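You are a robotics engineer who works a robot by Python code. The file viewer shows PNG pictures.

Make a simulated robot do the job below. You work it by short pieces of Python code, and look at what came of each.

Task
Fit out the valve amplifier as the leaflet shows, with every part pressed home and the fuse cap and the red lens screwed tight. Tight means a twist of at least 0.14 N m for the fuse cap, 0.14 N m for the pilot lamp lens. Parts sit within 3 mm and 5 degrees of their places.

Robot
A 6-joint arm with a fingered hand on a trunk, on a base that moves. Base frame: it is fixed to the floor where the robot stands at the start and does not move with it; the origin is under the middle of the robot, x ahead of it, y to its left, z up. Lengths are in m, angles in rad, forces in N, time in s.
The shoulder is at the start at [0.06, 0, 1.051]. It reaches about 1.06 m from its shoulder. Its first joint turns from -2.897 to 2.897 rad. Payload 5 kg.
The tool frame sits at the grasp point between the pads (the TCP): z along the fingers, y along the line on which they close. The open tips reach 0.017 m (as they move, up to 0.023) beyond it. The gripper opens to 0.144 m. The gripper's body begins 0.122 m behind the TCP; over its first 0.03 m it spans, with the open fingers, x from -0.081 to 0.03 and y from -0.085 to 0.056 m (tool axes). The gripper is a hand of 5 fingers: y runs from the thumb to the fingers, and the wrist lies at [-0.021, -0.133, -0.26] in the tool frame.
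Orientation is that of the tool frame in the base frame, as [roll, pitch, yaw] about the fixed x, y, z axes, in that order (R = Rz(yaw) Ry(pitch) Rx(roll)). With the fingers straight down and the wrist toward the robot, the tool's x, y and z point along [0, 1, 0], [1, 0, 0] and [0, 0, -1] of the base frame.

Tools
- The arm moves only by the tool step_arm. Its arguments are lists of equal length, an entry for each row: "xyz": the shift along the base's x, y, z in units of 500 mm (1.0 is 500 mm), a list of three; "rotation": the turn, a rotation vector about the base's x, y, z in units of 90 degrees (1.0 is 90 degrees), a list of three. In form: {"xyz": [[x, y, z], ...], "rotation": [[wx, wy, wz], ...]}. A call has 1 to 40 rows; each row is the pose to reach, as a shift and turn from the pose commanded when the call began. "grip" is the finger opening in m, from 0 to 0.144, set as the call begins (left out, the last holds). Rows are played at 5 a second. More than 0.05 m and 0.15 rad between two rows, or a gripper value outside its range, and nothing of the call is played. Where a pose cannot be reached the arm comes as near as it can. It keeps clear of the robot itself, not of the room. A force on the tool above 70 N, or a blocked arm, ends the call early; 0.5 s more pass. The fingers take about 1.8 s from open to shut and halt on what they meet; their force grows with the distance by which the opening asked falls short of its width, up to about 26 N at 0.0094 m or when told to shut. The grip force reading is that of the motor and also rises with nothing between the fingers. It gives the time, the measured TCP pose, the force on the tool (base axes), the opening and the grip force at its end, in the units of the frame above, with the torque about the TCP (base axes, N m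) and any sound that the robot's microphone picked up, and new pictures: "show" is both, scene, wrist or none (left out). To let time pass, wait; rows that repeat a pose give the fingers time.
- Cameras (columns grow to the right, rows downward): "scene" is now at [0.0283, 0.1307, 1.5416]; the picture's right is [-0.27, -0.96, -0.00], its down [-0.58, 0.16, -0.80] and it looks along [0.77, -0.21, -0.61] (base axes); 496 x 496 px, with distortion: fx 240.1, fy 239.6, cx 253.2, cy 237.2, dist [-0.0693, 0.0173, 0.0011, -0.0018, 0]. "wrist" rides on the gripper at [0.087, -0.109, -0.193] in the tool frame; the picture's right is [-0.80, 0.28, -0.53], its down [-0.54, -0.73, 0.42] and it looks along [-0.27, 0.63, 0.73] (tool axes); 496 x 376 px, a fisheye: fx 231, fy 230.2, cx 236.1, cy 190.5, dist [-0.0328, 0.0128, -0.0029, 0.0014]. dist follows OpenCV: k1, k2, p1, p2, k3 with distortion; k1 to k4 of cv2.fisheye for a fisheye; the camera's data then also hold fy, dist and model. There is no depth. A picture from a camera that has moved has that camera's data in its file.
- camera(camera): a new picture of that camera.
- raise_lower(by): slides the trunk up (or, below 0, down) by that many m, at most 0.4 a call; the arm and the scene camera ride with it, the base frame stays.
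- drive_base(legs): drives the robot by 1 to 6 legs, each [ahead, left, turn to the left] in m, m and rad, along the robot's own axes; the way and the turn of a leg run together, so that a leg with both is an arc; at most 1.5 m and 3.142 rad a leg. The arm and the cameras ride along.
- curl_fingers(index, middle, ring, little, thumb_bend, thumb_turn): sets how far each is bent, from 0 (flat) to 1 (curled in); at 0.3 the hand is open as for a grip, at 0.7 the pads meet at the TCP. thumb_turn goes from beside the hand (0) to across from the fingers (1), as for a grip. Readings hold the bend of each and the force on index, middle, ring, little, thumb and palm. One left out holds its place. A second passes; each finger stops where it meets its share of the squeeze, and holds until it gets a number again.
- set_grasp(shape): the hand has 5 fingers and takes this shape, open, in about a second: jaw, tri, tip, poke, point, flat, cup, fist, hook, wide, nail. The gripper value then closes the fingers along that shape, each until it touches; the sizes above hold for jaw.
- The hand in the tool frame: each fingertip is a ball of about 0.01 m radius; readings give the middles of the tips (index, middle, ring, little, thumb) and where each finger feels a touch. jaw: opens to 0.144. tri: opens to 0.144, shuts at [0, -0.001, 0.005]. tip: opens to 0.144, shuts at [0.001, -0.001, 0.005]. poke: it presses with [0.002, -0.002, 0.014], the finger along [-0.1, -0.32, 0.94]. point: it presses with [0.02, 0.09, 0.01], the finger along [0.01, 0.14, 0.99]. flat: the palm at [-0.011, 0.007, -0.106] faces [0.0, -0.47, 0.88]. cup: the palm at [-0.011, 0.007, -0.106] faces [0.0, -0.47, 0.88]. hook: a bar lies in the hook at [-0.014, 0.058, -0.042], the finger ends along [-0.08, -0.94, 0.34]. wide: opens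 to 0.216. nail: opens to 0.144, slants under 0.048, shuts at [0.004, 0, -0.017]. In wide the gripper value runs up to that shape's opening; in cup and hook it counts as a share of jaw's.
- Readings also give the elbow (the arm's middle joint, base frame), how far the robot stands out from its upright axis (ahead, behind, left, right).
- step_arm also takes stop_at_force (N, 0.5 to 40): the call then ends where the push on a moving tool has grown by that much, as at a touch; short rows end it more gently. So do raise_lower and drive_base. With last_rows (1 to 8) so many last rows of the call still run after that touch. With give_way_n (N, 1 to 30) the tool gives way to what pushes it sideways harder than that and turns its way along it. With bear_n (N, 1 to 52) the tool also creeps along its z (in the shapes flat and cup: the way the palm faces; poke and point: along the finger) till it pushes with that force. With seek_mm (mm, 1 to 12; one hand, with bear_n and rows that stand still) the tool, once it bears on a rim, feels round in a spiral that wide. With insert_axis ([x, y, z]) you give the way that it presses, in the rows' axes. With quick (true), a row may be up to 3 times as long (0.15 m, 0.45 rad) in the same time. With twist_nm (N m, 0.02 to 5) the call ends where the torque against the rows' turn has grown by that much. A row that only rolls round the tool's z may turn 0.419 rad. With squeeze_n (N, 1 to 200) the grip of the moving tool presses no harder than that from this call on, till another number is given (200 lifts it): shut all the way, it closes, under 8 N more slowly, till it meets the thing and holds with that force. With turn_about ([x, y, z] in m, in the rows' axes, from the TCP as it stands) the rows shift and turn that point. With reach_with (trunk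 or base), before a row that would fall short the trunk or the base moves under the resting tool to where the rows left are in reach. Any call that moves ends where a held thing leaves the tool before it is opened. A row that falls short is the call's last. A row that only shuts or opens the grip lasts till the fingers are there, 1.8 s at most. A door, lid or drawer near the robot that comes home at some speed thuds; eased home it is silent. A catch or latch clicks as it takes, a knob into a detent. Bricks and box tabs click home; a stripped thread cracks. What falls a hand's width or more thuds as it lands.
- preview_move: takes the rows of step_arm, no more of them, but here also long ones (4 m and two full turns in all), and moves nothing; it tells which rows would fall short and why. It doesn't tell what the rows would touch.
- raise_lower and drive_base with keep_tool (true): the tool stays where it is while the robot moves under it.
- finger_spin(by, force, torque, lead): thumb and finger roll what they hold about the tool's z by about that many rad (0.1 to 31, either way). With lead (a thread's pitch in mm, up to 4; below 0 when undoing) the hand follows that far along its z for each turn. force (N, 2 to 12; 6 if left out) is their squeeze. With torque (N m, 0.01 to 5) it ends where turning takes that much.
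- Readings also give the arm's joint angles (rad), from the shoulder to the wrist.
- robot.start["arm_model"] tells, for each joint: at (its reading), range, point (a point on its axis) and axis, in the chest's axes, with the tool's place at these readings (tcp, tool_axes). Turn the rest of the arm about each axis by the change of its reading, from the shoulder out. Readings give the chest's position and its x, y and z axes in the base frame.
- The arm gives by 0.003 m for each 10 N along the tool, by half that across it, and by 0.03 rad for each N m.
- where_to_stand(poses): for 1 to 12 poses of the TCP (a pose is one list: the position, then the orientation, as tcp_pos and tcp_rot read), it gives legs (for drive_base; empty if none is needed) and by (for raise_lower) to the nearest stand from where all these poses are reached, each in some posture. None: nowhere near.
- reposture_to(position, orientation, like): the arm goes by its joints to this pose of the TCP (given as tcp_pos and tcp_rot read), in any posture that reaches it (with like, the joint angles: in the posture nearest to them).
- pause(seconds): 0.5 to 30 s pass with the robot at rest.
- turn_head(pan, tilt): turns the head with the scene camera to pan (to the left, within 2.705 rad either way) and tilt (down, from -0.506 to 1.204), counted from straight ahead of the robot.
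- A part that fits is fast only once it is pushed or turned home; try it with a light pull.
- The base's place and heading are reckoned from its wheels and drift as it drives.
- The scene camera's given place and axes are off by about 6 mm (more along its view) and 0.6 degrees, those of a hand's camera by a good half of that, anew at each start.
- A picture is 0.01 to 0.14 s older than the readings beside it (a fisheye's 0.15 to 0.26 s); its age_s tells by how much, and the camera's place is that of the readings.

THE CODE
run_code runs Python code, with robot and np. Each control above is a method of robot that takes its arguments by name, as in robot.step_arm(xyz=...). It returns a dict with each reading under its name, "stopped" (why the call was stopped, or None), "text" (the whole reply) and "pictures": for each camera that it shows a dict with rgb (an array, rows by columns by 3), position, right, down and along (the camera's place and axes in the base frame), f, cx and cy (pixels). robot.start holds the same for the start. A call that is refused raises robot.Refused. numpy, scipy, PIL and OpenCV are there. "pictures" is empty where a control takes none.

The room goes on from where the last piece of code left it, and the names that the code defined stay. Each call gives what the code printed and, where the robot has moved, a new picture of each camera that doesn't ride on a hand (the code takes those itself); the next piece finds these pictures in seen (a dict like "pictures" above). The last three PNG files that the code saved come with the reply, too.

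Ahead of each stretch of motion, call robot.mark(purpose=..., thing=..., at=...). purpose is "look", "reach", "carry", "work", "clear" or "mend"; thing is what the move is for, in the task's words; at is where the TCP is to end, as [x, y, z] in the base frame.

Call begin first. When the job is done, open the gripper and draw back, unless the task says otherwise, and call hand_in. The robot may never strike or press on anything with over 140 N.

Request:
begin()

```text
The code runs in /workdir/runs/start0.
time_s: 0.0
tcp_pos: [0.3723, -0.3444, 1.1638]
tcp_rot: [-3.141, 0.001, 1.569]
force: [0.5, -0.7, -0.4]
wrist_torque: [-0.05, 0.05, 0.0]
width: 0.1438
gripper_force: 0.0
shape: jaw
bend: [0.3, 0.3, 0.3, 0.3, 0.3, 0.97]
finger forces: [0.1, 0.0, 0.1, 0.1, 0.0, 0.0]
fingertips: [[0.0088, 0.0813, 0.005], [-0.0159, 0.0824, 0.0062], [-0.0396, 0.083, 0.0006], [-0.0614, 0.0794, -0.0258], [-0.0005, -0.083, 0.0036]]
joint angles: [1.115, -0.122, 0.0, 1.744, 0.168, 1.497, -1.662]
elbow: [0.0576, 0.0011, 1.4071]
trunk travel left (down, up): [-0.46, 0.13]
robot x, y, heading: [-0.0027, -0.0007, 0.001]
stands out: [0.481, 0.319, 0.319, 0.434]
chest position: [-0.0, -0.0002, 1.05]
chest axes: [[1.0, 0.0, -0.0001], [0.0, 1.0, 0.0004], [0.0001, -0.0004, 1.0]]
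head pan, tilt: [-0.272, 0.651]
at 0 s; pictures: scene
```

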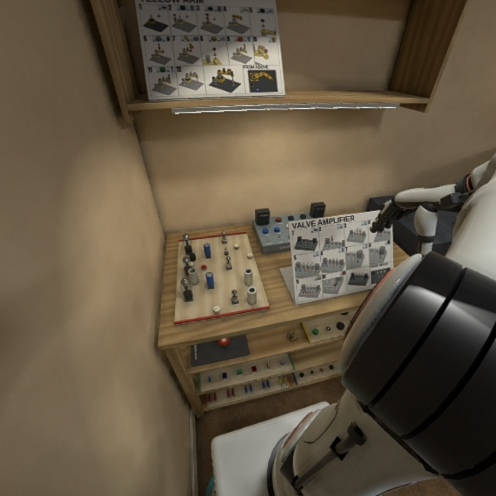

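```python
import cv2, json
from PIL import Image
print(robot.start.keys())
for k,v in robot.start.items():
    if k not in('pictures','text'): print(k,v)
p=robot.start['pictures']
print(p.keys())
for k in p: print({a:b for a,b in p[k].items() if a!='rgb'})
r=robot.camera(camera='wrist')
print(r['text'])
w=r['pictures']['wrist']
print({a:b for a,b in w.items() if a!='rgb'})
Image.fromarray(w['rgb']).resize((1488,1128),Image.LANCZOS).save('w.png')
s=p['scene']['rgb']
Image.fromarray(s[180:350,150:420]).resize((270*5,170*5),Image.LANCZOS).save('s.png')
```

```text
dict_keys(['stopped', 'text', 'time_s', 'tcp_pos', 'tcp_rot', 'force', 'wrist_torque', 'width', 'gripper_force', 'shape', 'bend', 'finger forces', 'fingertips', 'joint angles', 'elbow', 'trunk travel left (down, up)', 'robot x, y, heading', 'stands out', 'chest position', 'chest axes', 'head pan, tilt', 'pictures', 'arm_model'])
stopped None
time_s 0.0
tcp_pos [0.3723, -0.3444, 1.1638]
tcp_rot [-3.141, 0.001, 1.569]
force [0.5, -0.7, -0.4]
wrist_torque [-0.05, 0.05, 0.0]
width 0.1438
gripper_force 0.0
shape jaw
bend [0.3, 0.3, 0.3, 0.3, 0.3, 0.97]
finger forces [0.1, 0.0, 0.1, 0.1, 0.0, 0.0]
fingertips [[0.0088, 0.0813, 0.005], [-0.0159, 0.0824, 0.0062], [-0.0396, 0.083, 0.0006], [-0.0614, 0.0794, -0.0258], [-0.0005, -0.083, 0.0036]]
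joint angles [1.115, -0.122, 0.0, 1.744, 0.168, 1.497, -1.662]
elbow [0.0576, 0.0011, 1.4071]
trunk travel left (down, up) [-0.46, 0.13]
robot x, y, heading [-0.0027, -0.0007, 0.001]
stands out [0.481, 0.319, 0.319, 0.434]
chest position [-0.0, -0.0002, 1.05]
chest axes [[1.0, 0.0, -0.0001], [0.0, 1.0, 0.0004], [0.0001, -0.0004, 1.0]]
head pan, tilt [-0.272, 0.651]
arm_model {'at': [1.11457, -0.12147, 0.0, 1.74289, 0.16825, 1.49697, -1.66155], 'range': [[-2.86234, 2.86234], [-1.46608, 2.05949], [0.0, 0.0], [0.03491, 2.56563], [-2.86234, 2.86234], [-2.86234, 2.86234], [-3.00197, 3.00197]], 'point': [[0.0599, 0.0004, -0.1714], [0.0598, 0.0004, 0.0003], [0.0542, 0.012, 0.1056], [0.058, 0.0041, 0.3561], [0.1167, -0.1153, 0.3886], [0.2394, -0.3655, 0.3746], [0.2816, -0.3655, 0.3187]], 'axis': [[0.0001, -0.0004, -1.0], [0.8977, 0.4406, 0.0], [0.0, 0.0, 0.0], [0.8977, 0.4406, 0.0], [0.44, -0.8966, -0.0503], [0.9897, -0.0789, 0.1197], [0.6019, -0.0005, -0.7986]], 'slides': [False, False, False, False, False, False, False], 'tcp': [0.3728, -0.3443, 0.1144], 'tool_axes': [[0.0004, 1.0, -0.0004], [1.0, -0.0004, 0.0001], [0.0001, -0.0004, -1.0]]}
dict_keys(['scene', 'wrist'])
{'position': array([0.0283, 0.1307, 1.5416]), 'right': array([-2.686e-01, -9.633e-01, -3.000e-04]), 'down': array([-0.5841,  0.1631, -0.7951]), 'along': array([ 0.766 , -0.2133, -0.6064]), 'f': 240.1, 'cx': 253.2, 'cy': 237.2, 'fy': 239.6, 'dist': array([-0.0693,  0.0173,  0.0011, -0.0018,  0.    ]), 'model': 'radial', 'age_s': 0.036}
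{'position': array([ 0.2636, -0.258 ,  1.3575]), 'right': array([ 0.2837, -0.7962,  0.5344]), 'down': array([-0.7246, -0.543 , -0.4244]), 'along': array([ 0.6281, -0.2668, -0.731 ]), 'f': 231.0, 'cx': 236.1, 'cy': 190.5, 'fy': 230.2, 'dist': array([-0.0328,  0.0128, -0.0029,  0.0014]), 'model': 'fisheye', 'age_s': 0.233}
taken
{'position': array([ 0.2636, -0.258 ,  1.3575]), 'right': array([ 0.2837, -0.7962,  0.5344]), 'down': array([-0.7246, -0.543 , -0.4244]), 'along': array([ 0.6281, -0.2668, -0.731 ]), 'f': 231.0, 'cx': 236.1, 'cy': 190.5, 'fy': 230.2, 'dist': array([-0.0328,  0.0128, -0.0029,  0.0014]), 'model': 'fisheye', 'age_s': 0.233}
at 0 s; pictures: w.png, s.png
```

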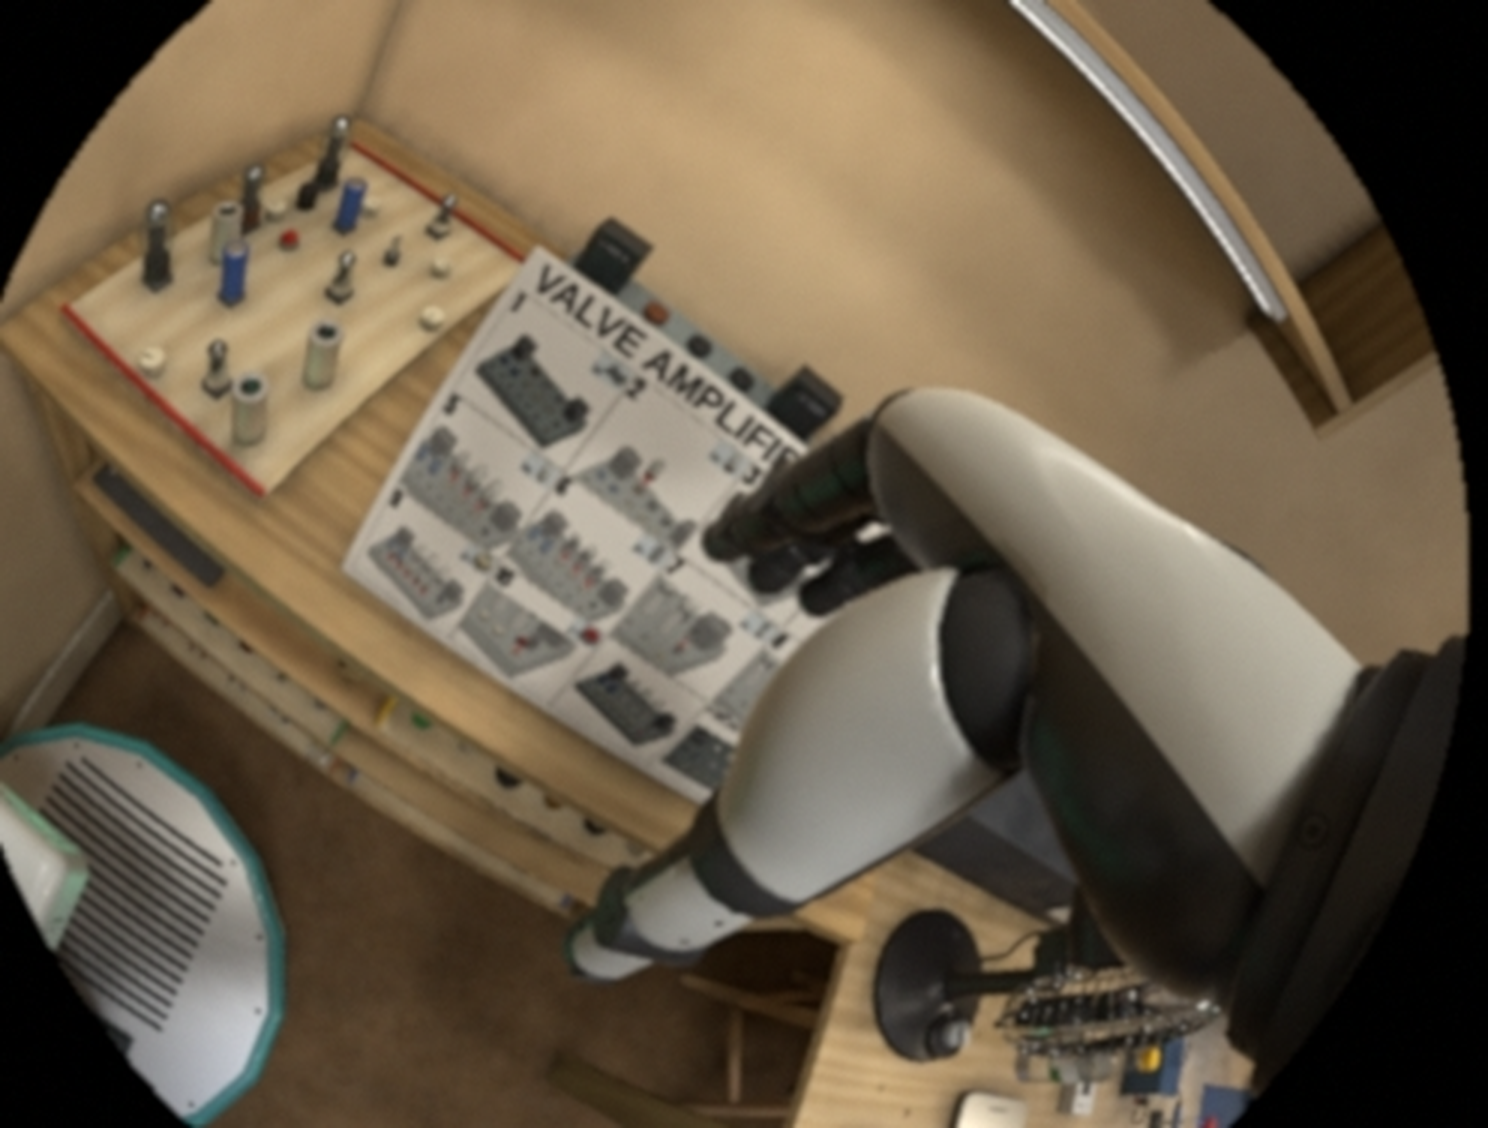

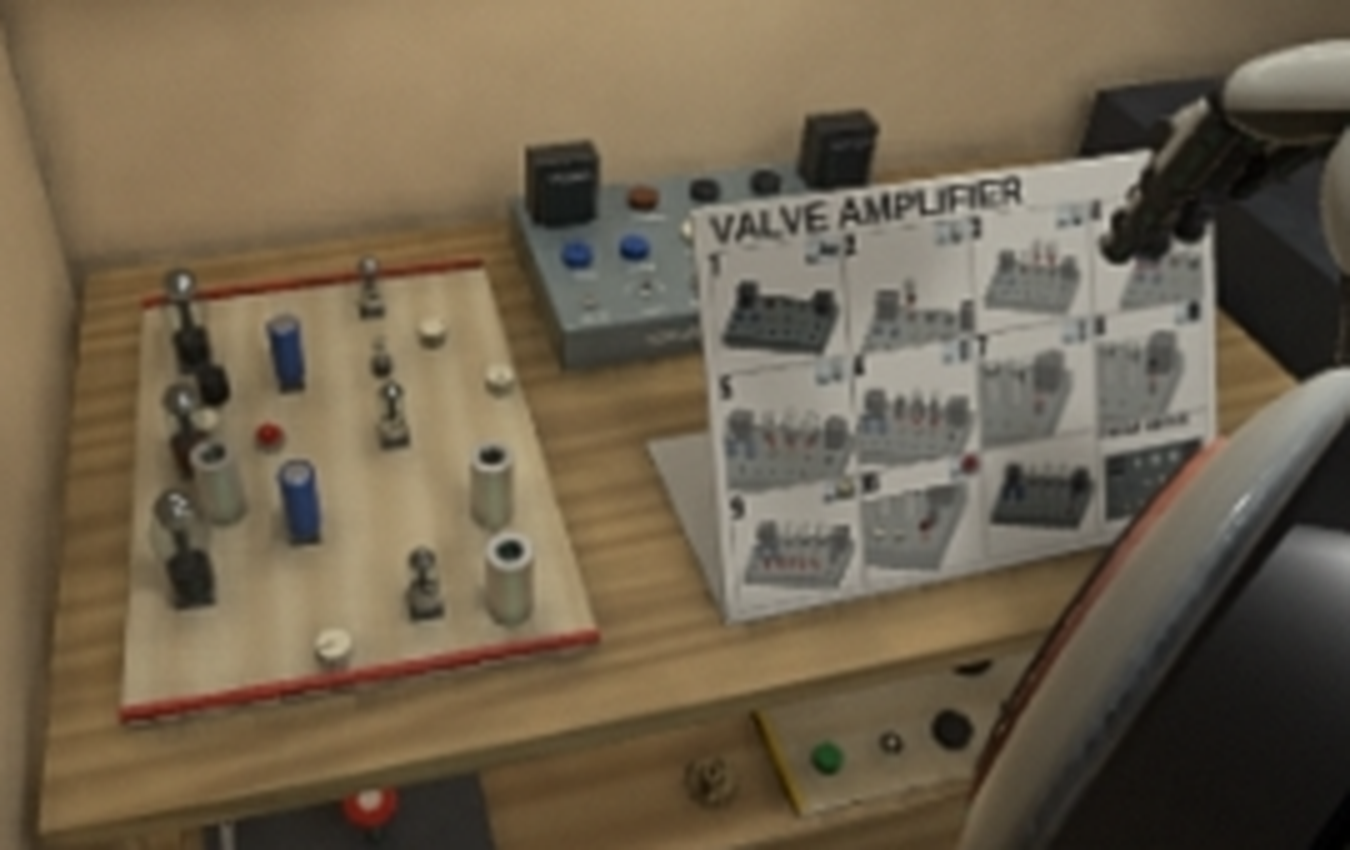

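```python
from scipy.spatial.transform import Rotation as Rot
import pickle, os
def camR(c):
    R=np.array([c['right'],c['down'],c['along']],float)
    u,_,vt=np.linalg.svd(R); return u@vt
def Kof(c): return np.array([[c['f'],0,c['cx']],[0,c['fy'],c['cy']],[0,0,1.]])
def proj(c,P):
    P=np.atleast_2d(np.array(P,float)); X=(P-c['position'])@camR(c).T
    d=c['dist']
    if c['model']=='fisheye':
        r=np.hypot(X[:,0],X[:,1]); th=np.arctan2(r,X[:,2])
        td=th*(1+d[0]*th**2+d[1]*th**4+d[2]*th**6+d[3]*th**8)
        s=td/np.maximum(r,1e-12)
        return np.c_[c['f']*X[:,0]*s+c['cx'],c['fy']*X[:,1]*s+c['cy']]
    x=X[:,0]/X[:,2];y=X[:,1]/X[:,2];r2=x*x+y*y
    k=1+d[0]*r2+d[1]*r2**2+d[4]*r2**3
    xd=x*k+2*d[2]*x*y+d[3]*(r2+2*x*x); yd=y*k+d[2]*(r2+2*y*y)+2*d[3]*x*y
    return np.c_[c['f']*xd+c['cx'],c['fy']*yd+c['cy']]
def ray(c,uv):
    uv=np.array(uv,float); d=c['dist']
    if c['model']=='fisheye':
        x=(uv[0]-c['cx'])/c['f'];y=(uv[1]-c['cy'])/c['fy'];td=np.hypot(x,y);th=td
        for _ in range(30): th=td/(1+d[0]*th**2+d[1]*th**4+d[2]*th**6+d[3]*th**8)
        v=np.array([np.sin(th)*x/max(td,1e-12),np.sin(th)*y/max(td,1e-12),np.cos(th)])
    else:
        q=cv2.undistortPointsIter(uv.reshape(1,1,2),Kof(c),np.array(d),None,None,(3,50,1e-9)).ravel()
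        v=np.array([q[0],q[1],1.]);v/=np.linalg.norm(v)
    return camR(c).T@v
def onz(c,uv,z):
    d=ray(c,uv);return c['position']+d*(z-c['position'][2])/d[2]
def tri(obs):
    A=np.zeros((3,3));b=np.zeros(3)
    for c,uv in obs:
        d=ray(c,uv);M=np.eye(3)-np.outer(d,d);A+=M;b+=M@c['position']
    P=np.linalg.solve(A,b)
    return P,[round(float(np.linalg.norm(proj(c,P)[0]-uv)),2) for c,uv in obs]
np.set_printoptions(precision=4,suppress=True,linewidth=160)
S0=robot.start['pictures']['scene'];W0=w
def sp(x,y): return ((x+.5)/5-.5+150,(y+.5)/5-.5+180)
def wp(x,y): return ((x+.5)/3-.5,(y+.5)/3-.5)
pts={'tray_nl':((122,716),(65,309)),'tray_nr':((598,636),(264,492)),'tray_fl':((143,303),(353,145)),
'leaf_tl':((692,212),(535,246)),'leaf_bl':((727,622),(343,568)),'red':((268,434),(289,239)),'brownsock':((642,196),(655,312)),
'blk1':((704,188),(699,345)),'blk2':((765,180),(742,378)),'knob':((334,643),(151,358)),'can1':((510,550),(250,386)),'can2':((491,455),(325,331)),
'bench_nl':((40,835),(0,335)),'bench_fl':((80,265),(358,118)),'tube':((174,495),(157,205)),'trafoL':((561,148),(622,233)),'trafoR':((840,118),(815,383))}
for k,(a,b) in pts.items(): print(k,*tri([(S0,sp(*a)),(W0,wp(*b))]))
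```

```text
tray_nl [0.5253 0.2599 0.8468] [0.94, 1.07]
tray_nr [ 0.5059 -0.0603  0.8468] [0.18, 0.25]
tray_fl [0.9636 0.232  0.8539] [0.7, 0.82]
leaf_tl [ 0.6379 -0.1599  1.0958] [0.54, 0.92]
leaf_bl [ 0.4966 -0.1546  0.8389] [0.39, 0.56]
red [0.7518 0.1378 0.8589] [0.84, 1.07]
brownsock [ 0.9333 -0.2462  0.9074] [0.68, 0.94]
blk1 [ 0.9314 -0.3101  0.907 ] [0.66, 0.93]
blk2 [ 0.9263 -0.3728  0.909 ] [0.65, 0.91]
knob [0.5346 0.117  0.863 ] [0.79, 0.99]
can1 [ 0.5443 -0.0083  0.9086] [0.61, 0.87]
can2 [ 0.6318 -0.0177  0.9113] [0.65, 0.92]
bench_nl [0.4662 0.3155 0.8262] [1.01, 1.05]
bench_fl [1.0408 0.2903 0.8493] [1.61, 1.83]
tube [0.6127 0.2035 0.949 ] [1.32, 1.63]
trafoL [ 0.9353 -0.1635  0.9707] [1.16, 1.59]
trafoR [ 0.9051 -0.4316  0.9797] [1.03, 1.46]
at 0 s; pictures: none, as the robot has not moved
```

```python
Image.fromarray(S0['rgb']).resize((1488,1488),Image.BICUBIC).save('s.png')
print(robot.where_to_stand(poses=[[0.93,-0.38,0.95,-3.141,0,1.569],[0.92,0.2,0.9,-3.141,0,1.569],[0.54,0.11,0.86,-3.141,0,1.569],[0.93,-0.38,1.05,-3.141,0,1.569]]))
print([a for a in dir(robot) if not a.startswith('_')])
```

```text
{'stopped': None, 'text': 'legs: None\nby: None', 'legs': None, 'by': None, 'pictures': {}}
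['Refused', 'start']
at 0 s; pictures: scene, s.png
```

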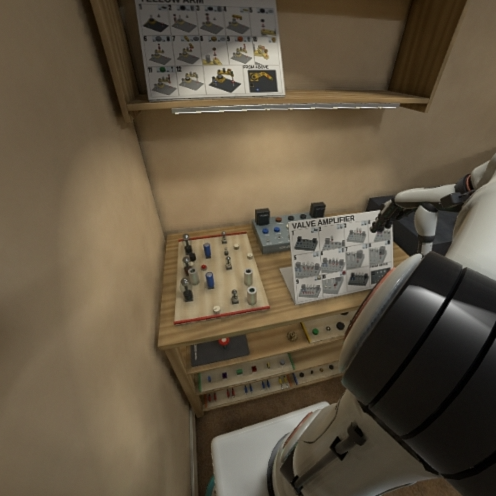

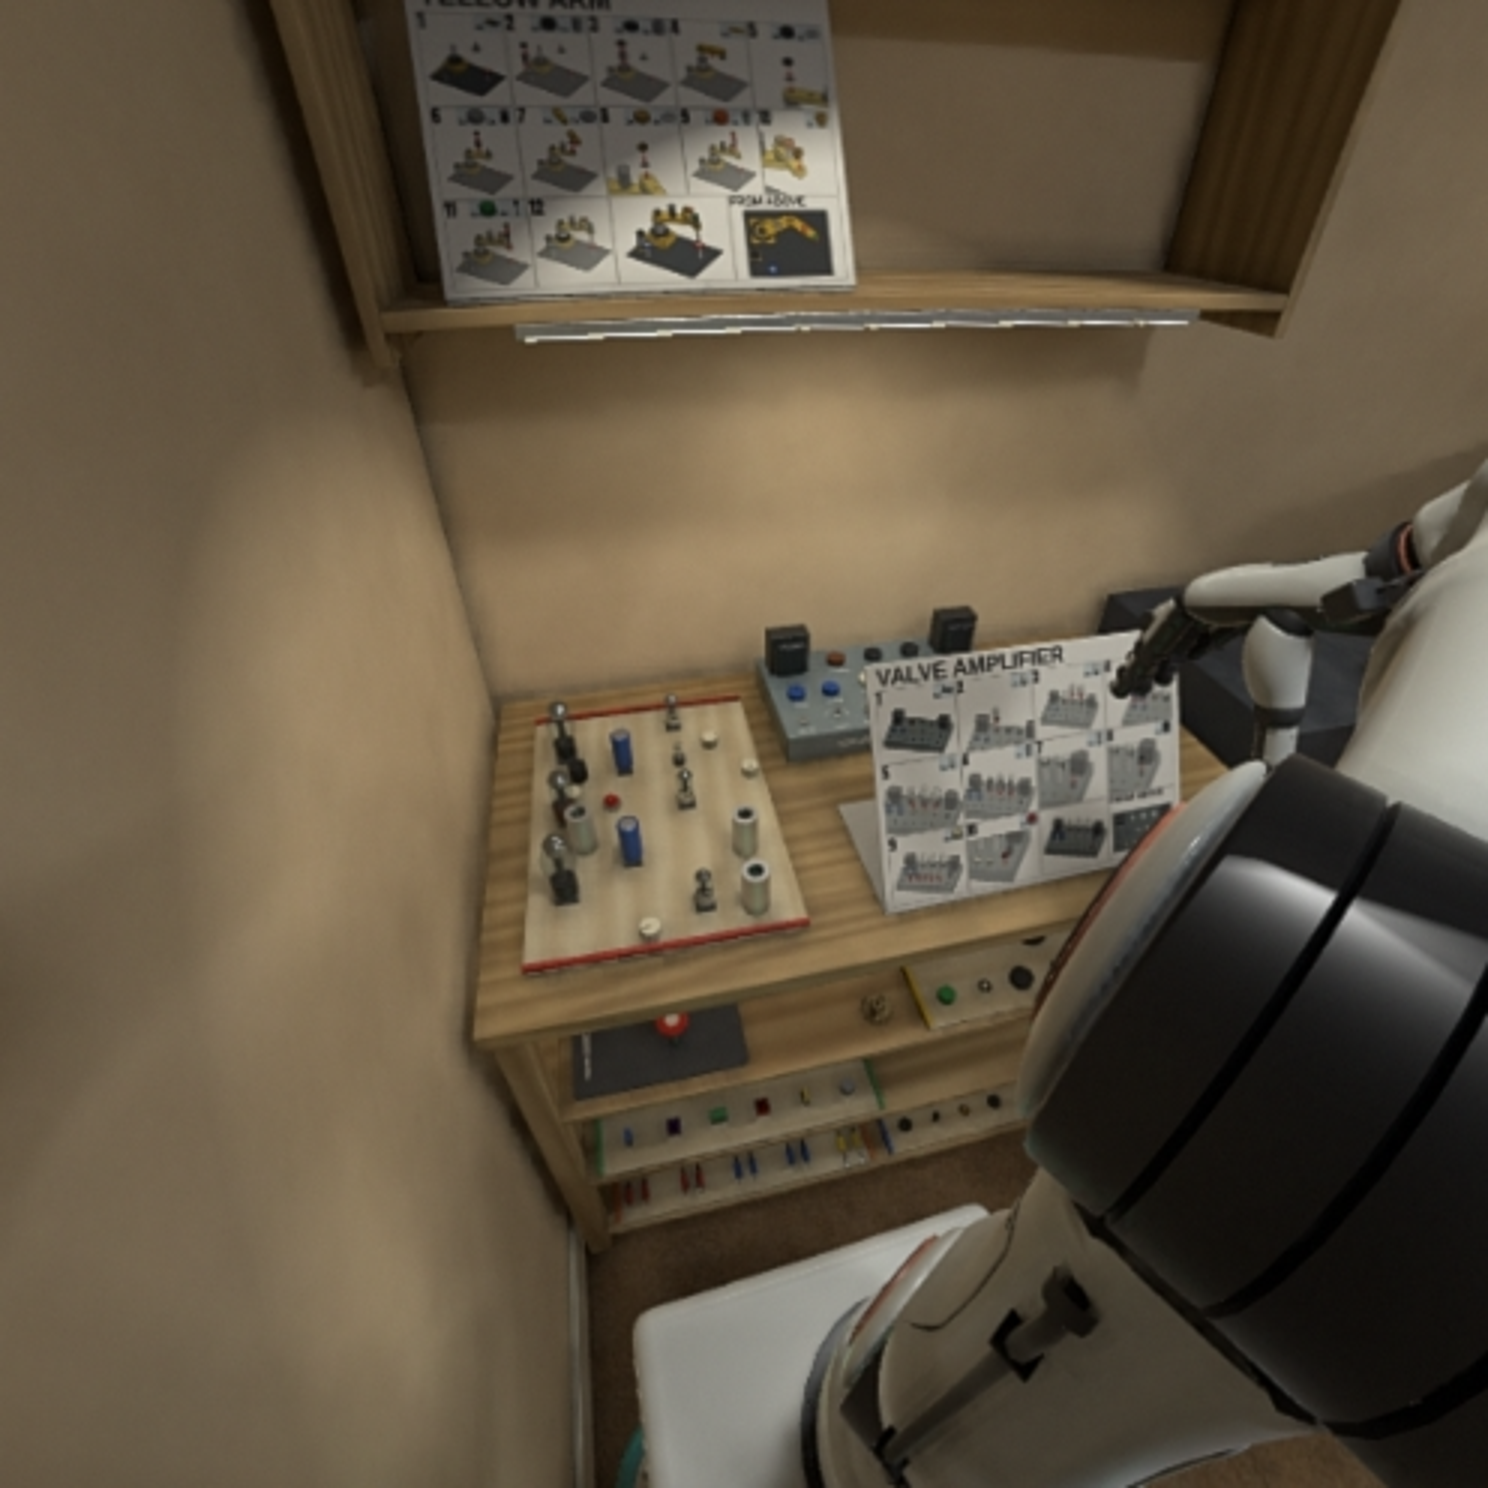

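```python
for k,(a,b) in {'bar_r':((1197,320),(1280,316)),'shelf_fr':((1287,297),(1335,385)),'side_br':((1279,336),(1320,435))}.items():
    print(k,*tri([(S0,wp(*a)),(W0,wp(*b))]))
for uv in [(1140,630),(1103,598),(1200,588),(1182,735),(1225,770)]:
    print(uv,onz(S0,wp(*uv),1.096),onz(S0,wp(*uv),0.84))
for uv in [(838,803),(885,910),(788,760),(755,665),(500,703),(475,1040),(1100,915)]: print(uv,onz(S0,wp(*uv),0.84))
for uv in [(572,1220),(583,1480),(598,1255)]: print('floor',uv,onz(S0,wp(*uv),0.0))
AM=robot.start['arm_model']
q0=np.array(AM['at']);PT=np.array(AM['point']);AX=np.array(AM['axis']);RG=np.array(AM['range'])
T0=np.array(AM['tcp']);R0=np.array(AM['tool_axes']).T
def fk(q):
    R=np.eye(3);t=np.zeros(3);pts=[];axs=[]
    for i in range(7):
        pts.append(R@PT[i]+t);axs.append(R@AX[i])
        if i==2: continue
        Ri=Rot.from_rotvec(AX[i]/np.linalg.norm(AX[i])*(q[i]-q0[i])).as_matrix()
        t=t+R@(PT[i]-Ri@PT[i]);R=R@Ri
    return R@T0+t,R@R0,np.array(pts),np.array(axs)
def ik(p,R,q,n=60):
    q=np.array(q,float);idx=[0,1,3,4,5,6]
    for _ in range(n):
        pp,RR,pts,axs=fk(q)
        e=np.r_[p-pp,0.3*Rot.from_matrix(R@RR.T).as_rotvec()]
        if np.linalg.norm(e)<1e-5: break
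        J=np.array([np.r_[np.cross(axs[i],pp-pts[i]),0.3*axs[i]] for i in idx]).T
        dq=J.T@np.linalg.solve(J@J.T+1e-4*np.eye(6),e)
        m=np.abs(dq).max()
        if m>0.25: dq*=0.25/m
        q[idx]+=dq;q=np.clip(q,RG[:,0],RG[:,1])
    return q,np.linalg.norm(e)
def Rdown(yaw=0.):  # yaw of the thumb->fingers line from +x
    return Rot.from_euler('z',yaw).as_matrix()@np.array([[0,1,0],[1,0,0],[0,0,-1.]]).T
def eul(R): return list(Rot.from_matrix(R).as_euler('xyz'))
for ch in [(0,0,1.05),(0.09,-0.12,1.05),(0.09,-0.12,1.15)]:
  print('chest',ch)
  for P in [(0.93,-0.37,0.95),(0.93,-0.25,1.05),(0.8,-0.3,0.92),(0.92,0.2,0.93),(0.54,0.11,0.86),(0.55,0,0.9)]:
    q,e=ik(np.array(P)-ch,Rdown(0),q0,150);f=fk(q)
    print(P,q.round(2),round(e,4),'elbow',(f[2][3]+ch).round(2),'j6',(f[2][5]+ch).round(2))
for P in [(0.93,-0.37,0.95),(0.92,0.2,0.93),(0.54,0.11,0.86)]:
    print(robot.where_to_stand(poses=[list(P)+eul(Rdown(0))])['text'])
```

```text
bar_r [ 0.795  -0.6237  1.4149] [1.16, 1.26]
shelf_fr [ 0.7712 -0.7115  1.437 ] [5.29, 5.16]
side_br [ 0.7986 -0.7662  1.3949] [1.29, 1.28]
(1140, 630) [ 0.6278 -0.5223  1.096 ] [ 0.9722 -0.8975  0.84  ]
(1103, 598) [ 0.7108 -0.5297  1.096 ] [ 1.103  -0.9092  0.84  ]
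(1200, 588) [ 0.7017 -0.6837  1.096 ] [ 1.0885 -1.1516  0.84  ]
(1182, 735) [ 0.4418 -0.4243  1.096 ] [ 0.6794 -0.7431  0.84  ]
(1225, 770) [ 0.3862 -0.4272  1.096 ] [ 0.5918 -0.7477  0.84  ]
(838, 803) [ 0.687  -0.1637  0.84  ]
(885, 910) [ 0.5018 -0.1546  0.84  ]
(788, 760) [ 0.792  -0.1241  0.84  ]
(755, 665) [ 1.0505 -0.1438  0.84  ]
(500, 703) [1.0554 0.2902 0.84  ]
(475, 1040) [0.4618 0.3119 0.84  ]
(1100, 915) [ 0.4221 -0.3993  0.84  ]
floor (572, 1220) [0.5643 0.3456 0.    ]
floor (583, 1480) [0.2065 0.357  0.    ]
floor (598, 1255) [0.495  0.3046 0.    ]
chest (0, 0, 1.05)
(0.93, -0.37, 0.95) [ 0.49  1.36  0.    0.05 -0.06  1.3  -0.86] 0.0687 elbow [ 0.37 -0.17  1.09] j6 [ 0.72 -0.35  1.19]
(0.93, -0.25, 1.05) [ 0.35  1.2   0.    0.1  -0.18  1.41 -0.74] 0.0502 elbow [ 0.38 -0.12  1.14] j6 [ 0.74 -0.25  1.29]
(0.8, -0.3, 0.92) [ 0.49  0.81  0.    1.06  0.22  0.85 -0.96] 0.0 elbow [ 0.31 -0.13  1.27] j6 [ 0.67 -0.32  1.18]
(0.92, 0.2, 0.93) [-0.24  1.13  0.    0.47 -0.47  1.07  0.02] 0.0 elbow [0.39 0.08 1.16] j6 [0.79 0.18 1.19]
(0.54, 0.11, 0.86) [-0.25  0.05  0.    2.37 -1.06  0.2   1.16] 0.0 elbow [0.11 0.01 1.4 ] j6 [0.41 0.09 1.12]
(0.55, 0, 0.9) [ 0.06 -0.04  0.    2.34  0.13  0.23 -0.29] 0.0 elbow [ 0.09 -0.    1.41] j6 [ 0.42 -0.02  1.16]
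chest (0.09, -0.12, 1.05)
(0.93, -0.37, 0.95) [ 0.4   0.85  0.    0.92  0.09  0.92 -0.81] 0.0 elbow [ 0.42 -0.23  1.25] j6 [ 0.8  -0.39  1.21]
(0.93, -0.25, 1.05) [ 0.23  0.68  0.    0.97 -0.09  1.02 -0.57] 0.0 elbow [ 0.4  -0.18  1.3 ] j6 [ 0.8  -0.27  1.31]
(0.8, -0.3, 0.92) [ 0.37  0.43  0.    1.68  0.36  0.55 -0.9 ] 0.0 elbow [ 0.32 -0.19  1.36] j6 [ 0.67 -0.32  1.18]
(0.92, 0.2, 0.93) [-0.44  0.87  0.    0.94 -0.61  0.9   0.4 ] 0.0 elbow [0.42 0.01 1.25] j6 [0.79 0.18 1.19]
(0.54, 0.11, 0.86) [-0.68 -0.02  0.    2.45 -1.28  0.5   1.56] 0.0 elbow [ 0.18 -0.1   1.4 ] j6 [0.41 0.09 1.12]
(0.55, 0, 0.9) [-0.35 -0.25  0.    2.54 -0.84  0.36  0.92] 0.0 elbow [ 0.1  -0.14  1.4 ] j6 [ 0.42 -0.02  1.16]
chest (0.09, -0.12, 1.15)
(0.93, -0.37, 0.95) [ 0.4   0.93  0.    1.03  0.23  0.71 -0.85] 0.0 elbow [ 0.43 -0.24  1.33] j6 [ 0.8  -0.39  1.21]
(0.93, -0.25, 1.05) [ 0.23  0.71  0.    1.16  0.03  0.76 -0.56] 0.0 elbow [ 0.4  -0.18  1.39] j6 [ 0.8  -0.27  1.31]
(0.8, -0.3, 0.92) [ 0.37  0.57  0.    1.73  0.7   0.36 -1.16] 0.0 elbow [ 0.36 -0.2   1.43] j6 [ 0.67 -0.32  1.18]
(0.92, 0.2, 0.93) [-0.44  0.96  0.    1.03 -0.65  0.7   0.57] 0.0 elbow [0.43 0.01 1.32] j6 [0.79 0.18 1.19]
(0.54, 0.11, 0.86) [-0.68  0.27  0.    2.46 -1.97  0.47  2.34] 0.0 elbow [ 0.25 -0.04  1.48] j6 [0.41 0.09 1.12]
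(0.55, 0, 0.9) [-0.35  0.04  0.    2.57 -2.14  0.28  2.3 ] 0.0281 elbow [ 0.2 -0.1  1.5] j6 [ 0.43 -0.02  1.17]
legs: [[0.075, -0.3, 0.0]]
by: 0.1
legs: [[0.075, 0.0, 0.0]]
by: 0.1
legs: []
by: 0.0
at 0 s; pictures: scene
```

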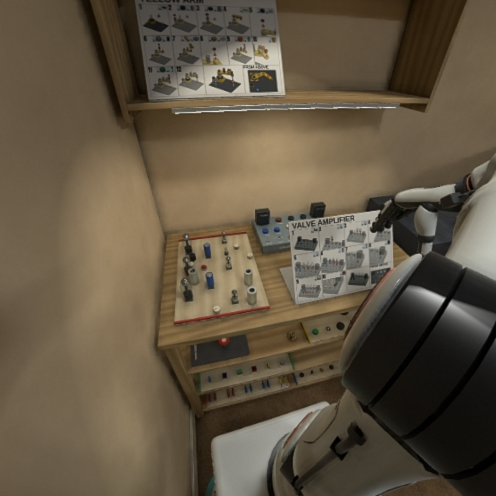

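```python
from scipy.optimize import minimize, least_squares
Rt0=Rot.from_euler('xyz',robot.start['tcp_rot']).as_matrix();Pt0=np.array(robot.start['tcp_pos'])
CP=Rt0.T@(W0['position']-Pt0);CR=camR(W0)@Rt0
print(CP,CR)
def wcam(p,R,CP_=None,CR_=None):
    c={k:W0[k] for k in('f','fy','cx','cy','dist','model')}
    c['position']=np.array(p)+R@(CP if CP_ is None else CP_);M=(CR if CR_ is None else CR_)@R.T
    c['right'],c['down'],c['along']=M;return c
LB=np.array([0.499,-0.155,0.84]);LU=np.array([0.139,-0.005,0.256]);LR=np.array([-0.012,-0.362,0.])
LN=np.cross(LR,LU);LN/=np.linalg.norm(LN);print(LN)
def leaf(a,b): return LB+a*LR+b*LU
def dleaf(P):
    P=np.atleast_2d(P);a=np.clip((P-LB)@LR/(LR@LR),0,1);b=np.clip((P-LB)@LU/(LU@LU),0,1)
    return np.linalg.norm(P-(LB+a[:,None]*LR+b[:,None]*LU),axis=1)
HP=np.array([[0.009,0.082,0.005,.012],[-0.016,0.082,0.006,.012],[-0.039,0.083,0,.012],[-0.061,0.08,-0.027,.012],[0,-0.083,0.003,.012],
 [0.015,0.09,-0.04,.015],[-0.04,0.09,-0.04,.015],[0,-0.083,-0.04,.015],[-0.02,0,-0.12,.06],[0.087,-0.109,-0.193,.035],[-0.021,-0.133,-0.26,.06],[-0.021,-0.08,-0.19,.05]])
mask=np.zeros((376,496),np.uint8)
cv2.circle(mask,(236,190),245,255,-1)
cv2.fillPoly(mask,[(np.array([(690,540),(880,380),(1488,600),(1488,1128),(560,1128),(550,940),(700,800),(750,640)])/3).astype(np.int32)],0)
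mask[[0,-1],:]=0;mask[:,[0,-1]]=0
sd=cv2.distanceTransform(mask,cv2.DIST_L2,5)-cv2.distanceTransform(255-mask,cv2.DIST_L2,5)
from scipy.ndimage import map_coordinates
def vis(uv):
    c=np.clip(uv,0,[495,375]);return map_coordinates(sd,[c[:,1],c[:,0]],order=1)-np.linalg.norm(uv-c,axis=1)
def lookopt(ab,ch=np.array([0,0,1.05]),seeds=6):
    G=np.array([leaf(a,b) for a,b in ab]);out=[]
    def cost(z,rep=False):
        q=np.insert(z,2,0);p,R,pts,_=fk(q);p=p+ch;c=wcam(p,R);uv=proj(c,G)
        ua=proj(c,G+LR/0.362*1e-3)-uv;ub=proj(c,G+LU/0.291*1e-3)-uv
        res=np.sqrt(np.abs(ua[:,0]*ub[:,1]-ua[:,1]*ub[:,0])+1e-9)
        H=p+HP[:,:3]@R.T;cl=np.minimum(dleaf(H),np.where(H[:,0]>0.38,H[:,2]-0.84,1))-HP[:,3]
        front=((H-LB)@LN).min()
        J=-np.log(res).mean()*1+0.003*(np.minimum(vis(uv)-3,0)**2).sum()+3000*(np.minimum(cl-0.03,0)**2).sum()+0.03*((q-q0)**2).sum()+3000*min(front,0)**2
        if rep: return p,R,q,res,vis(uv).min(),cl.min()
        return J
    rs=np.random.RandomState(0)
    for s in range(seeds):
        z=np.delete(q0,2)+(rs.randn(6)*0.3 if s else 0)
        o=minimize(cost,z,method='L-BFGS-B',bounds=np.delete(RG,2,0)*1+[0.08,-0.08]);out.append((o.fun,o.x))
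    out.sort(key=lambda t:t[0]);return cost(out[0][1],True)
for name,(a0,a1,b0,b1) in {'all':(0.03,.97,.03,.88),'left':(0.03,.5,.03,.88),'right':(.5,.97,.03,.88),'br':(.5,.97,.03,.33)}.items():
    o=lookopt([(a,b) for a in np.linspace(a0,a1,3) for b in np.linspace(b0,b1,3)])
    print(name,o[0],Rot.from_matrix(o[1]@Rt0.T).as_rotvec(),o[2].round(2),o[3].round(2),o[4],o[5]);globals()['L_'+name]=o
```

```text
[ 0.086  -0.109  -0.1937] [[-0.7962  0.2848 -0.5338]
 [-0.5439 -0.7234  0.4254]
 [-0.2649  0.629   0.7309]]
[-0.8782  0.0291  0.4774]
all [ 0.4588 -0.4494  0.9858] [ 0.0973 -0.367  -0.454 ] [ 1.15  0.17  0.    2.04  1.19  0.79 -1.89] [0.57 0.67 0.68 0.63 0.78 0.78 0.52 0.62 0.62] 2.772797107696533 0.02976787621819094
left [ 0.436  -0.355   0.9501] [-0.0175 -0.1355 -0.6479] [ 0.88 -0.09  0.    2.31  0.77  0.28 -1.05] [0.67 0.91 0.96 0.67 0.9  0.92 0.6  0.77 0.78] 2.6970884799957275 0.029670740426791447
right [ 0.4852 -0.5359  0.9538] [-0.0918 -0.2384 -0.6298] [ 1.04  0.32  0.    1.86  1.14  0.37 -1.58] [0.73 1.08 1.15 0.7  1.04 1.09 0.61 0.83 0.86] 2.673196792602539 0.03867880333496043
br [ 0.4408 -0.5382  0.8673] [-0.4605 -0.1352 -0.7148] [ 0.91  0.37  0.    2.1   0.44 -0.38 -0.6 ] [1.5  1.8  1.93 1.13 1.29 1.34 0.74 0.8  0.81] 2.326688289642334 0.030092255261861777
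at 0 s; pictures: none, as the robot has not moved
```

```python
def lookopt(ab,ch=np.array([0,0,1.05]),seeds=14,wq=0.01,HP=HP):
    G=np.array([leaf(a,b) for a,b in ab]);out=[]
    def cost(z,rep=False):
        q=np.insert(z,2,0);p,R,pts,_=fk(q);p=p+ch;c=wcam(p,R);uv=proj(c,G)
        ua=proj(c,G+LR/0.362*1e-3)-uv;ub=proj(c,G+LU/0.291*1e-3)-uv
        res=np.sqrt(np.abs(ua[:,0]*ub[:,1]-ua[:,1]*ub[:,0])+1e-9)
        H=p+HP[:,:3]@R.T;cl=np.minimum(dleaf(H),np.where(H[:,0]>0.38,H[:,2]-0.84,1))-HP[:,3]
        front=np.maximum((H-LB)@LN,H[:,2]-1.1).min()
        J=-np.log(res).mean()*1+0.003*(np.minimum(vis(uv)-3,0)**2).sum()+3000*(np.minimum(cl-0.025,0)**2).sum()+wq*((q-q0)**2).sum()+3000*min(front,0)**2
        if rep: return p,R,q,res,vis(uv).min(),cl.min()
        return J
    rs=np.random.RandomState(0)
    for s in range(seeds):
        z=np.delete(q0,2)+(rs.randn(6)*[.3,.3,.3,.8,.6,1.] if s else 0)
        o=minimize(cost,z,method='L-BFGS-B',bounds=np.delete(RG,2,0)*1+[0.08,-0.08],options={'maxiter':60});out.append((o.fun,o.x))
    out.sort(key=lambda t:t[0]);return [cost(o[1],True) for o in out[:3]]
import time;t=time.time()
for name,(a0,a1,b0,b1) in {'all':(0.03,.97,.03,.88),'br':(.5,.97,.03,.33)}.items():
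  for o in lookopt([(a,b) for a in np.linspace(a0,a1,3) for b in np.linspace(b0,b1,3)]):
    print(name,o[0],Rot.from_matrix(o[1]@Rt0.T).as_rotvec(),o[2].round(2),o[3].round(2),o[4],o[5])
print(time.time()-t)
```

```text
all [ 0.5066 -0.4641  1.0887] [-0.4975 -0.2277  0.1657] [ 1.    0.08  0.    1.83  0.81  0.78 -2.19] [0.51 0.62 0.66 0.56 0.71 0.77 0.48 0.58 0.61] 2.446101188659668 0.024915780677334933
all [ 0.4884 -0.449   1.085 ] [-0.5743 -0.2817  0.1481] [ 1.02 -0.01  0.    2.    1.04  0.72 -2.43] [0.56 0.66 0.66 0.59 0.72 0.73 0.48 0.56 0.57] 2.376544237136841 0.04131169950462288
all [ 0.4997 -0.4552  1.0895] [-0.5159 -0.2376  0.1364] [ 0.99  0.04  0.    1.9   0.86  0.73 -2.21] [0.53 0.64 0.67 0.56 0.71 0.76 0.47 0.56 0.59] 2.3118996620178223 0.03167490199701273
br [ 0.4407 -0.534   0.8689] [-0.5377 -0.0112 -0.7634] [ 0.82  0.38  0.    2.06  1.09 -0.45 -1.2 ] [1.55 2.09 2.45 1.07 1.28 1.39 0.67 0.73 0.76] 2.6120169162750244 0.024921227756653407
br [ 0.434  -0.5347  0.8656] [-0.4554 -0.0843 -0.6852] [ 0.91  0.36  0.    2.09  0.49 -0.31 -0.73] [1.44 1.72 1.83 1.1  1.25 1.3  0.74 0.79 0.81] 3.425302028656006 0.02395523106620524
br [ 0.4717 -0.3225  0.971 ] [ 2.141   1.6573 -1.4817] [ 1.17  0.95  0.    1.5  -0.05  2.63 -0.01] [0.63 0.62 0.58 1.15 1.12 0.98 2.39 2.23 1.7 ] 6.739785671234131 0.024794776505427177
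50.1577467918396
at 0 s; pictures: none, as the robot has not moved
```

```python
from scipy.interpolate import PchipInterpolator, CubicSpline
from scipy.spatial.transform import Slerp
class St: pass
st=St();st.r=robot.start;st.p=Pt0.copy();st.R=Rt0.copy();st.pics=[];st.log=[]
def meas(r=None):
    r=r or st.r;return np.array(r['tcp_pos']),Rot.from_euler('xyz',r['tcp_rot']).as_matrix()
def sync(): st.p,st.R=meas()
def brief(r):
    ks=['time_s','tcp_pos','tcp_rot','force','wrist_torque','width','gripper_force','finger forces']
    print('stopped:',r['stopped'],'|',' '.join(f"{k}={r[k]}" for k in ks if k in r))
    ex=[l for l in r['text'].split('\n') if l.split(':')[0] not in r or l.startswith(('sound','touch'))]
    for k in r:
        if k not in robot.start and k!='arm_model': print('   ',k,':',r[k])
def path(wps,v=0.04,wv=0.12,blend=0.04,p0=None,R0_=None,ease=True):
    """wps: list of (p,R). Rounded corners, eased ends. Returns poses, a row each."""
    P=[st.p if p0 is None else p0]+[np.array(a,float) for a,b in wps];Rs=[st.R if R0_ is None else R0_]+[b for a,b in wps]
    d=[max(np.linalg.norm(P[i+1]-P[i])/v,np.linalg.norm(Rot.from_matrix(Rs[i+1]@Rs[i].T).as_rotvec())/wv,1e-3) for i in range(len(P)-1)]
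    s=np.r_[0,np.cumsum(d)];P=np.array(P);sl=Slerp(s,Rot.from_matrix(np.array(Rs)))
    def lin(u): return np.array([np.interp(u,s,P[:,k]) for k in range(3)]).T
    L=s[-1]
    if ease:
        ta=min(2.0,L);n=max(1,int(np.ceil(L+ta)));T=L+ta;tt=np.arange(1,n+1)*T/n
        us=np.where(tt<ta,tt**2/(2*ta),np.where(tt>T-ta,L-(T-tt)**2/(2*ta),tt-ta/2))
    else:
        n=max(1,int(np.ceil(L-1e-6)));us=np.arange(1,n+1)*L/n
    out=[]
    for u in us:
        u=min(max(u,0),L);h=min(blend/v,u,L-u);uu=np.linspace(u-h,u+h,9).clip(0,L)
        out.append((lin(uu).mean(0),sl(uu).mean().as_matrix()))
    return out
def rows(poses):
    return dict(xyz=[list(map(float,(p-st.p)/0.5)) for p,R in poses],rotation=[list(map(float,Rot.from_matrix(R@st.R.T).as_rotvec()/(np.pi/2))) for p,R in poses])
def play(poses,quiet=False,**kw):
    for i in range(0,len(poses),40):
        ch=poses[i:i+40];r=robot.step_arm(**rows(ch),**kw);st.r=r;st.log.append({k:v for k,v in r.items() if k!='pictures'})
        if r['stopped'] or any(k in kw for k in('bear_n','give_way_n')): sync()
        else: st.p,st.R=ch[-1][0].copy(),ch[-1][1].copy()
        if r['stopped']: break
    if not quiet: brief(r)
    return r
def snap(cam='wrist'):
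    c=robot.camera(camera=cam)['pictures'][cam];c=dict(c);c['tcp'],c['Rt']=meas();c['r']={k:v for k,v in st.r.items() if k!='pictures'};c['id']=len(st.pics);c['cam']=cam;st.pics.append(c);return c
def jpath(poses,q=None,ch=None):
    q=np.array(st.r['joint angles']) if q is None else q;ch=np.array(st.r['chest position']) if ch is None else np.array(ch);Q=[];E=[]
    hd=st.r['robot x, y, heading'][2];Rc=Rot.from_euler('z',hd).as_matrix()
    for p,R in poses:
        q,e=ik(Rc.T@(p-ch),Rc.T@R,q);Q.append(q);E.append(e)
    return np.array(Q),np.array(E)
def rect(c,O,U,V,w,h,interp=cv2.INTER_CUBIC):
    a,b=np.meshgrid((np.arange(w)+.5)/w,(np.arange(h)+.5)/h)
    uv=proj(c,O+a.reshape(-1,1)*U+b.reshape(-1,1)*V).reshape(h,w,2).astype(np.float32)
    return cv2.remap(c['rgb'],uv[...,0],uv[...,1],interp)
def save(im,n): Image.fromarray(np.ascontiguousarray(im)).save(n)
save(np.hstack([rect(c,leaf(-.1,1.1),LR*1.2,-LU*1.2,724,584) for c in(S0,W0)]),'a.png')
ps=path([(L_right[0]+[-0.05,0,0.08],L_right[1]),(L_right[0],L_right[1])])
print(len(ps),[round(float((dleaf(p+HP[:,:3]@R.T)-HP[:,3]).min()),3) for p,R in ps])
print(robot.preview_move(**rows(ps))['text'])
```

```text
11 [0.169, 0.157, 0.139, 0.122, 0.106, 0.091, 0.082, 0.071, 0.053, 0.042, 0.039]
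every row is in reach
fingertips at the last pose, as now bent (base frame): [[0.555, -0.576, 0.97], [0.542, -0.597, 0.969], [0.528, -0.615, 0.976], [0.507, -0.627, 1.0], [0.422, -0.489, 0.931]]
at 0 s; pictures: scene, a.png
```

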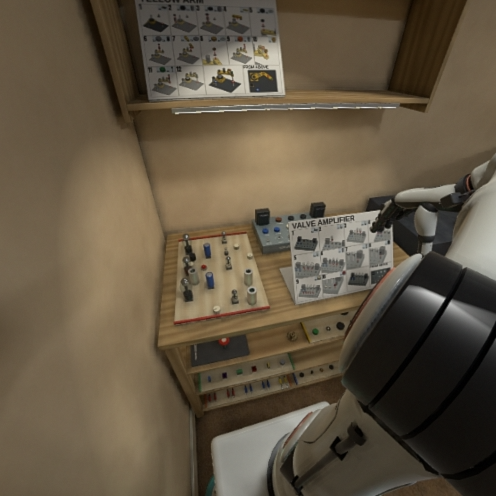

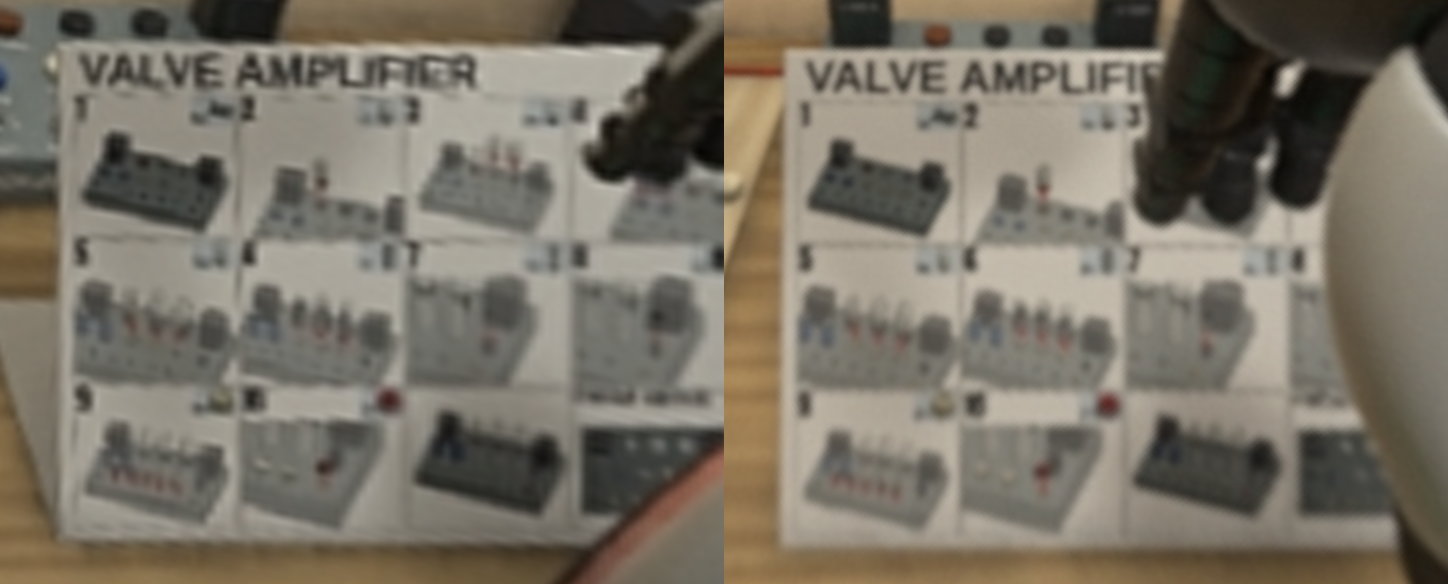

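```python
LR=LR/np.linalg.norm(LR)*0.415
L_right=lookopt([(a,b) for a in np.linspace(.5,.97,3) for b in np.linspace(.03,.85,3)],seeds=3,wq=0.03)[0]
L_left=lookopt([(a,b) for a in np.linspace(.03,.5,3) for b in np.linspace(.03,.85,3)],seeds=3,wq=0.03)[0]
for o in(L_right,L_left): print(o[0],Rot.from_matrix(o[1]@Rt0.T).as_rotvec(),o[2].round(2),o[3].round(2),o[4],o[5])
ps=path([(L_right[0]+[-0.05,0,0.08],L_right[1]),(L_right[0],L_right[1])])
cl=[round(float((dleaf(p+HP[:,:3]@R.T)-HP[:,3]).min()),3) for p,R in ps];print(cl)
pv=robot.preview_move(**rows(ps))['text'];print(pv)
if min(cl)>0.022 and 'every row' in pv:
    robot.mark(purpose='look',thing='leaflet',at=list(map(float,ps[-1][0])))
    r=play(ps);c=snap()
    save(cv2.resize(c['rgb'],None,fx=3,fy=3,interpolation=cv2.INTER_CUBIC),'w.png')
    save(rect(c,leaf(0.2,1.03),LR*0.85,-LU*1.08,1410,1260),'a.png')
```

```text
[ 0.4715 -0.5693  0.9429] [ 0.1463 -0.1798 -0.64  ] [ 1.14  0.49  0.    1.59  0.73  0.71 -1.27] [0.68 0.94 1.04 0.71 1.   1.11 0.64 0.88 0.95] 2.264486074447632 0.02766696617084102
[ 0.4059 -0.332   0.9068] [ 0.3491  0.0606 -0.6191] [ 1.04  0.11  0.    2.15  0.56  0.77 -1.07] [0.66 0.83 0.88 0.71 0.92 0.95 0.67 0.85 0.87] 2.9658844470977783 0.024817852671982932
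[0.17, 0.16, 0.144, 0.13, 0.116, 0.102, 0.089, 0.076, 0.06, 0.039, 0.029, 0.028]
every row is in reach
fingertips at the last pose, as now bent (base frame): [[0.542, -0.611, 0.95], [0.529, -0.631, 0.945], [0.515, -0.651, 0.946], [0.494, -0.668, 0.967], [0.407, -0.519, 0.931]]
stopped: None | time_s=3.5 tcp_pos=[0.4714, -0.5694, 0.9436] tcp_rot=[3.02, -0.193, 0.939] force=[-0.4, -0.6, 0.1] wrist_torque=[0.0, 0.02, -0.03] width=0.1441 gripper_force=0.1 finger forces=[0.0, 0.1, 0.0, 0.0, 0.1, 0.0]
    joints allow a turn about the tool's z of : [0.349, -1.396]
at 3 s; pictures: scene, w.png, a.png
```

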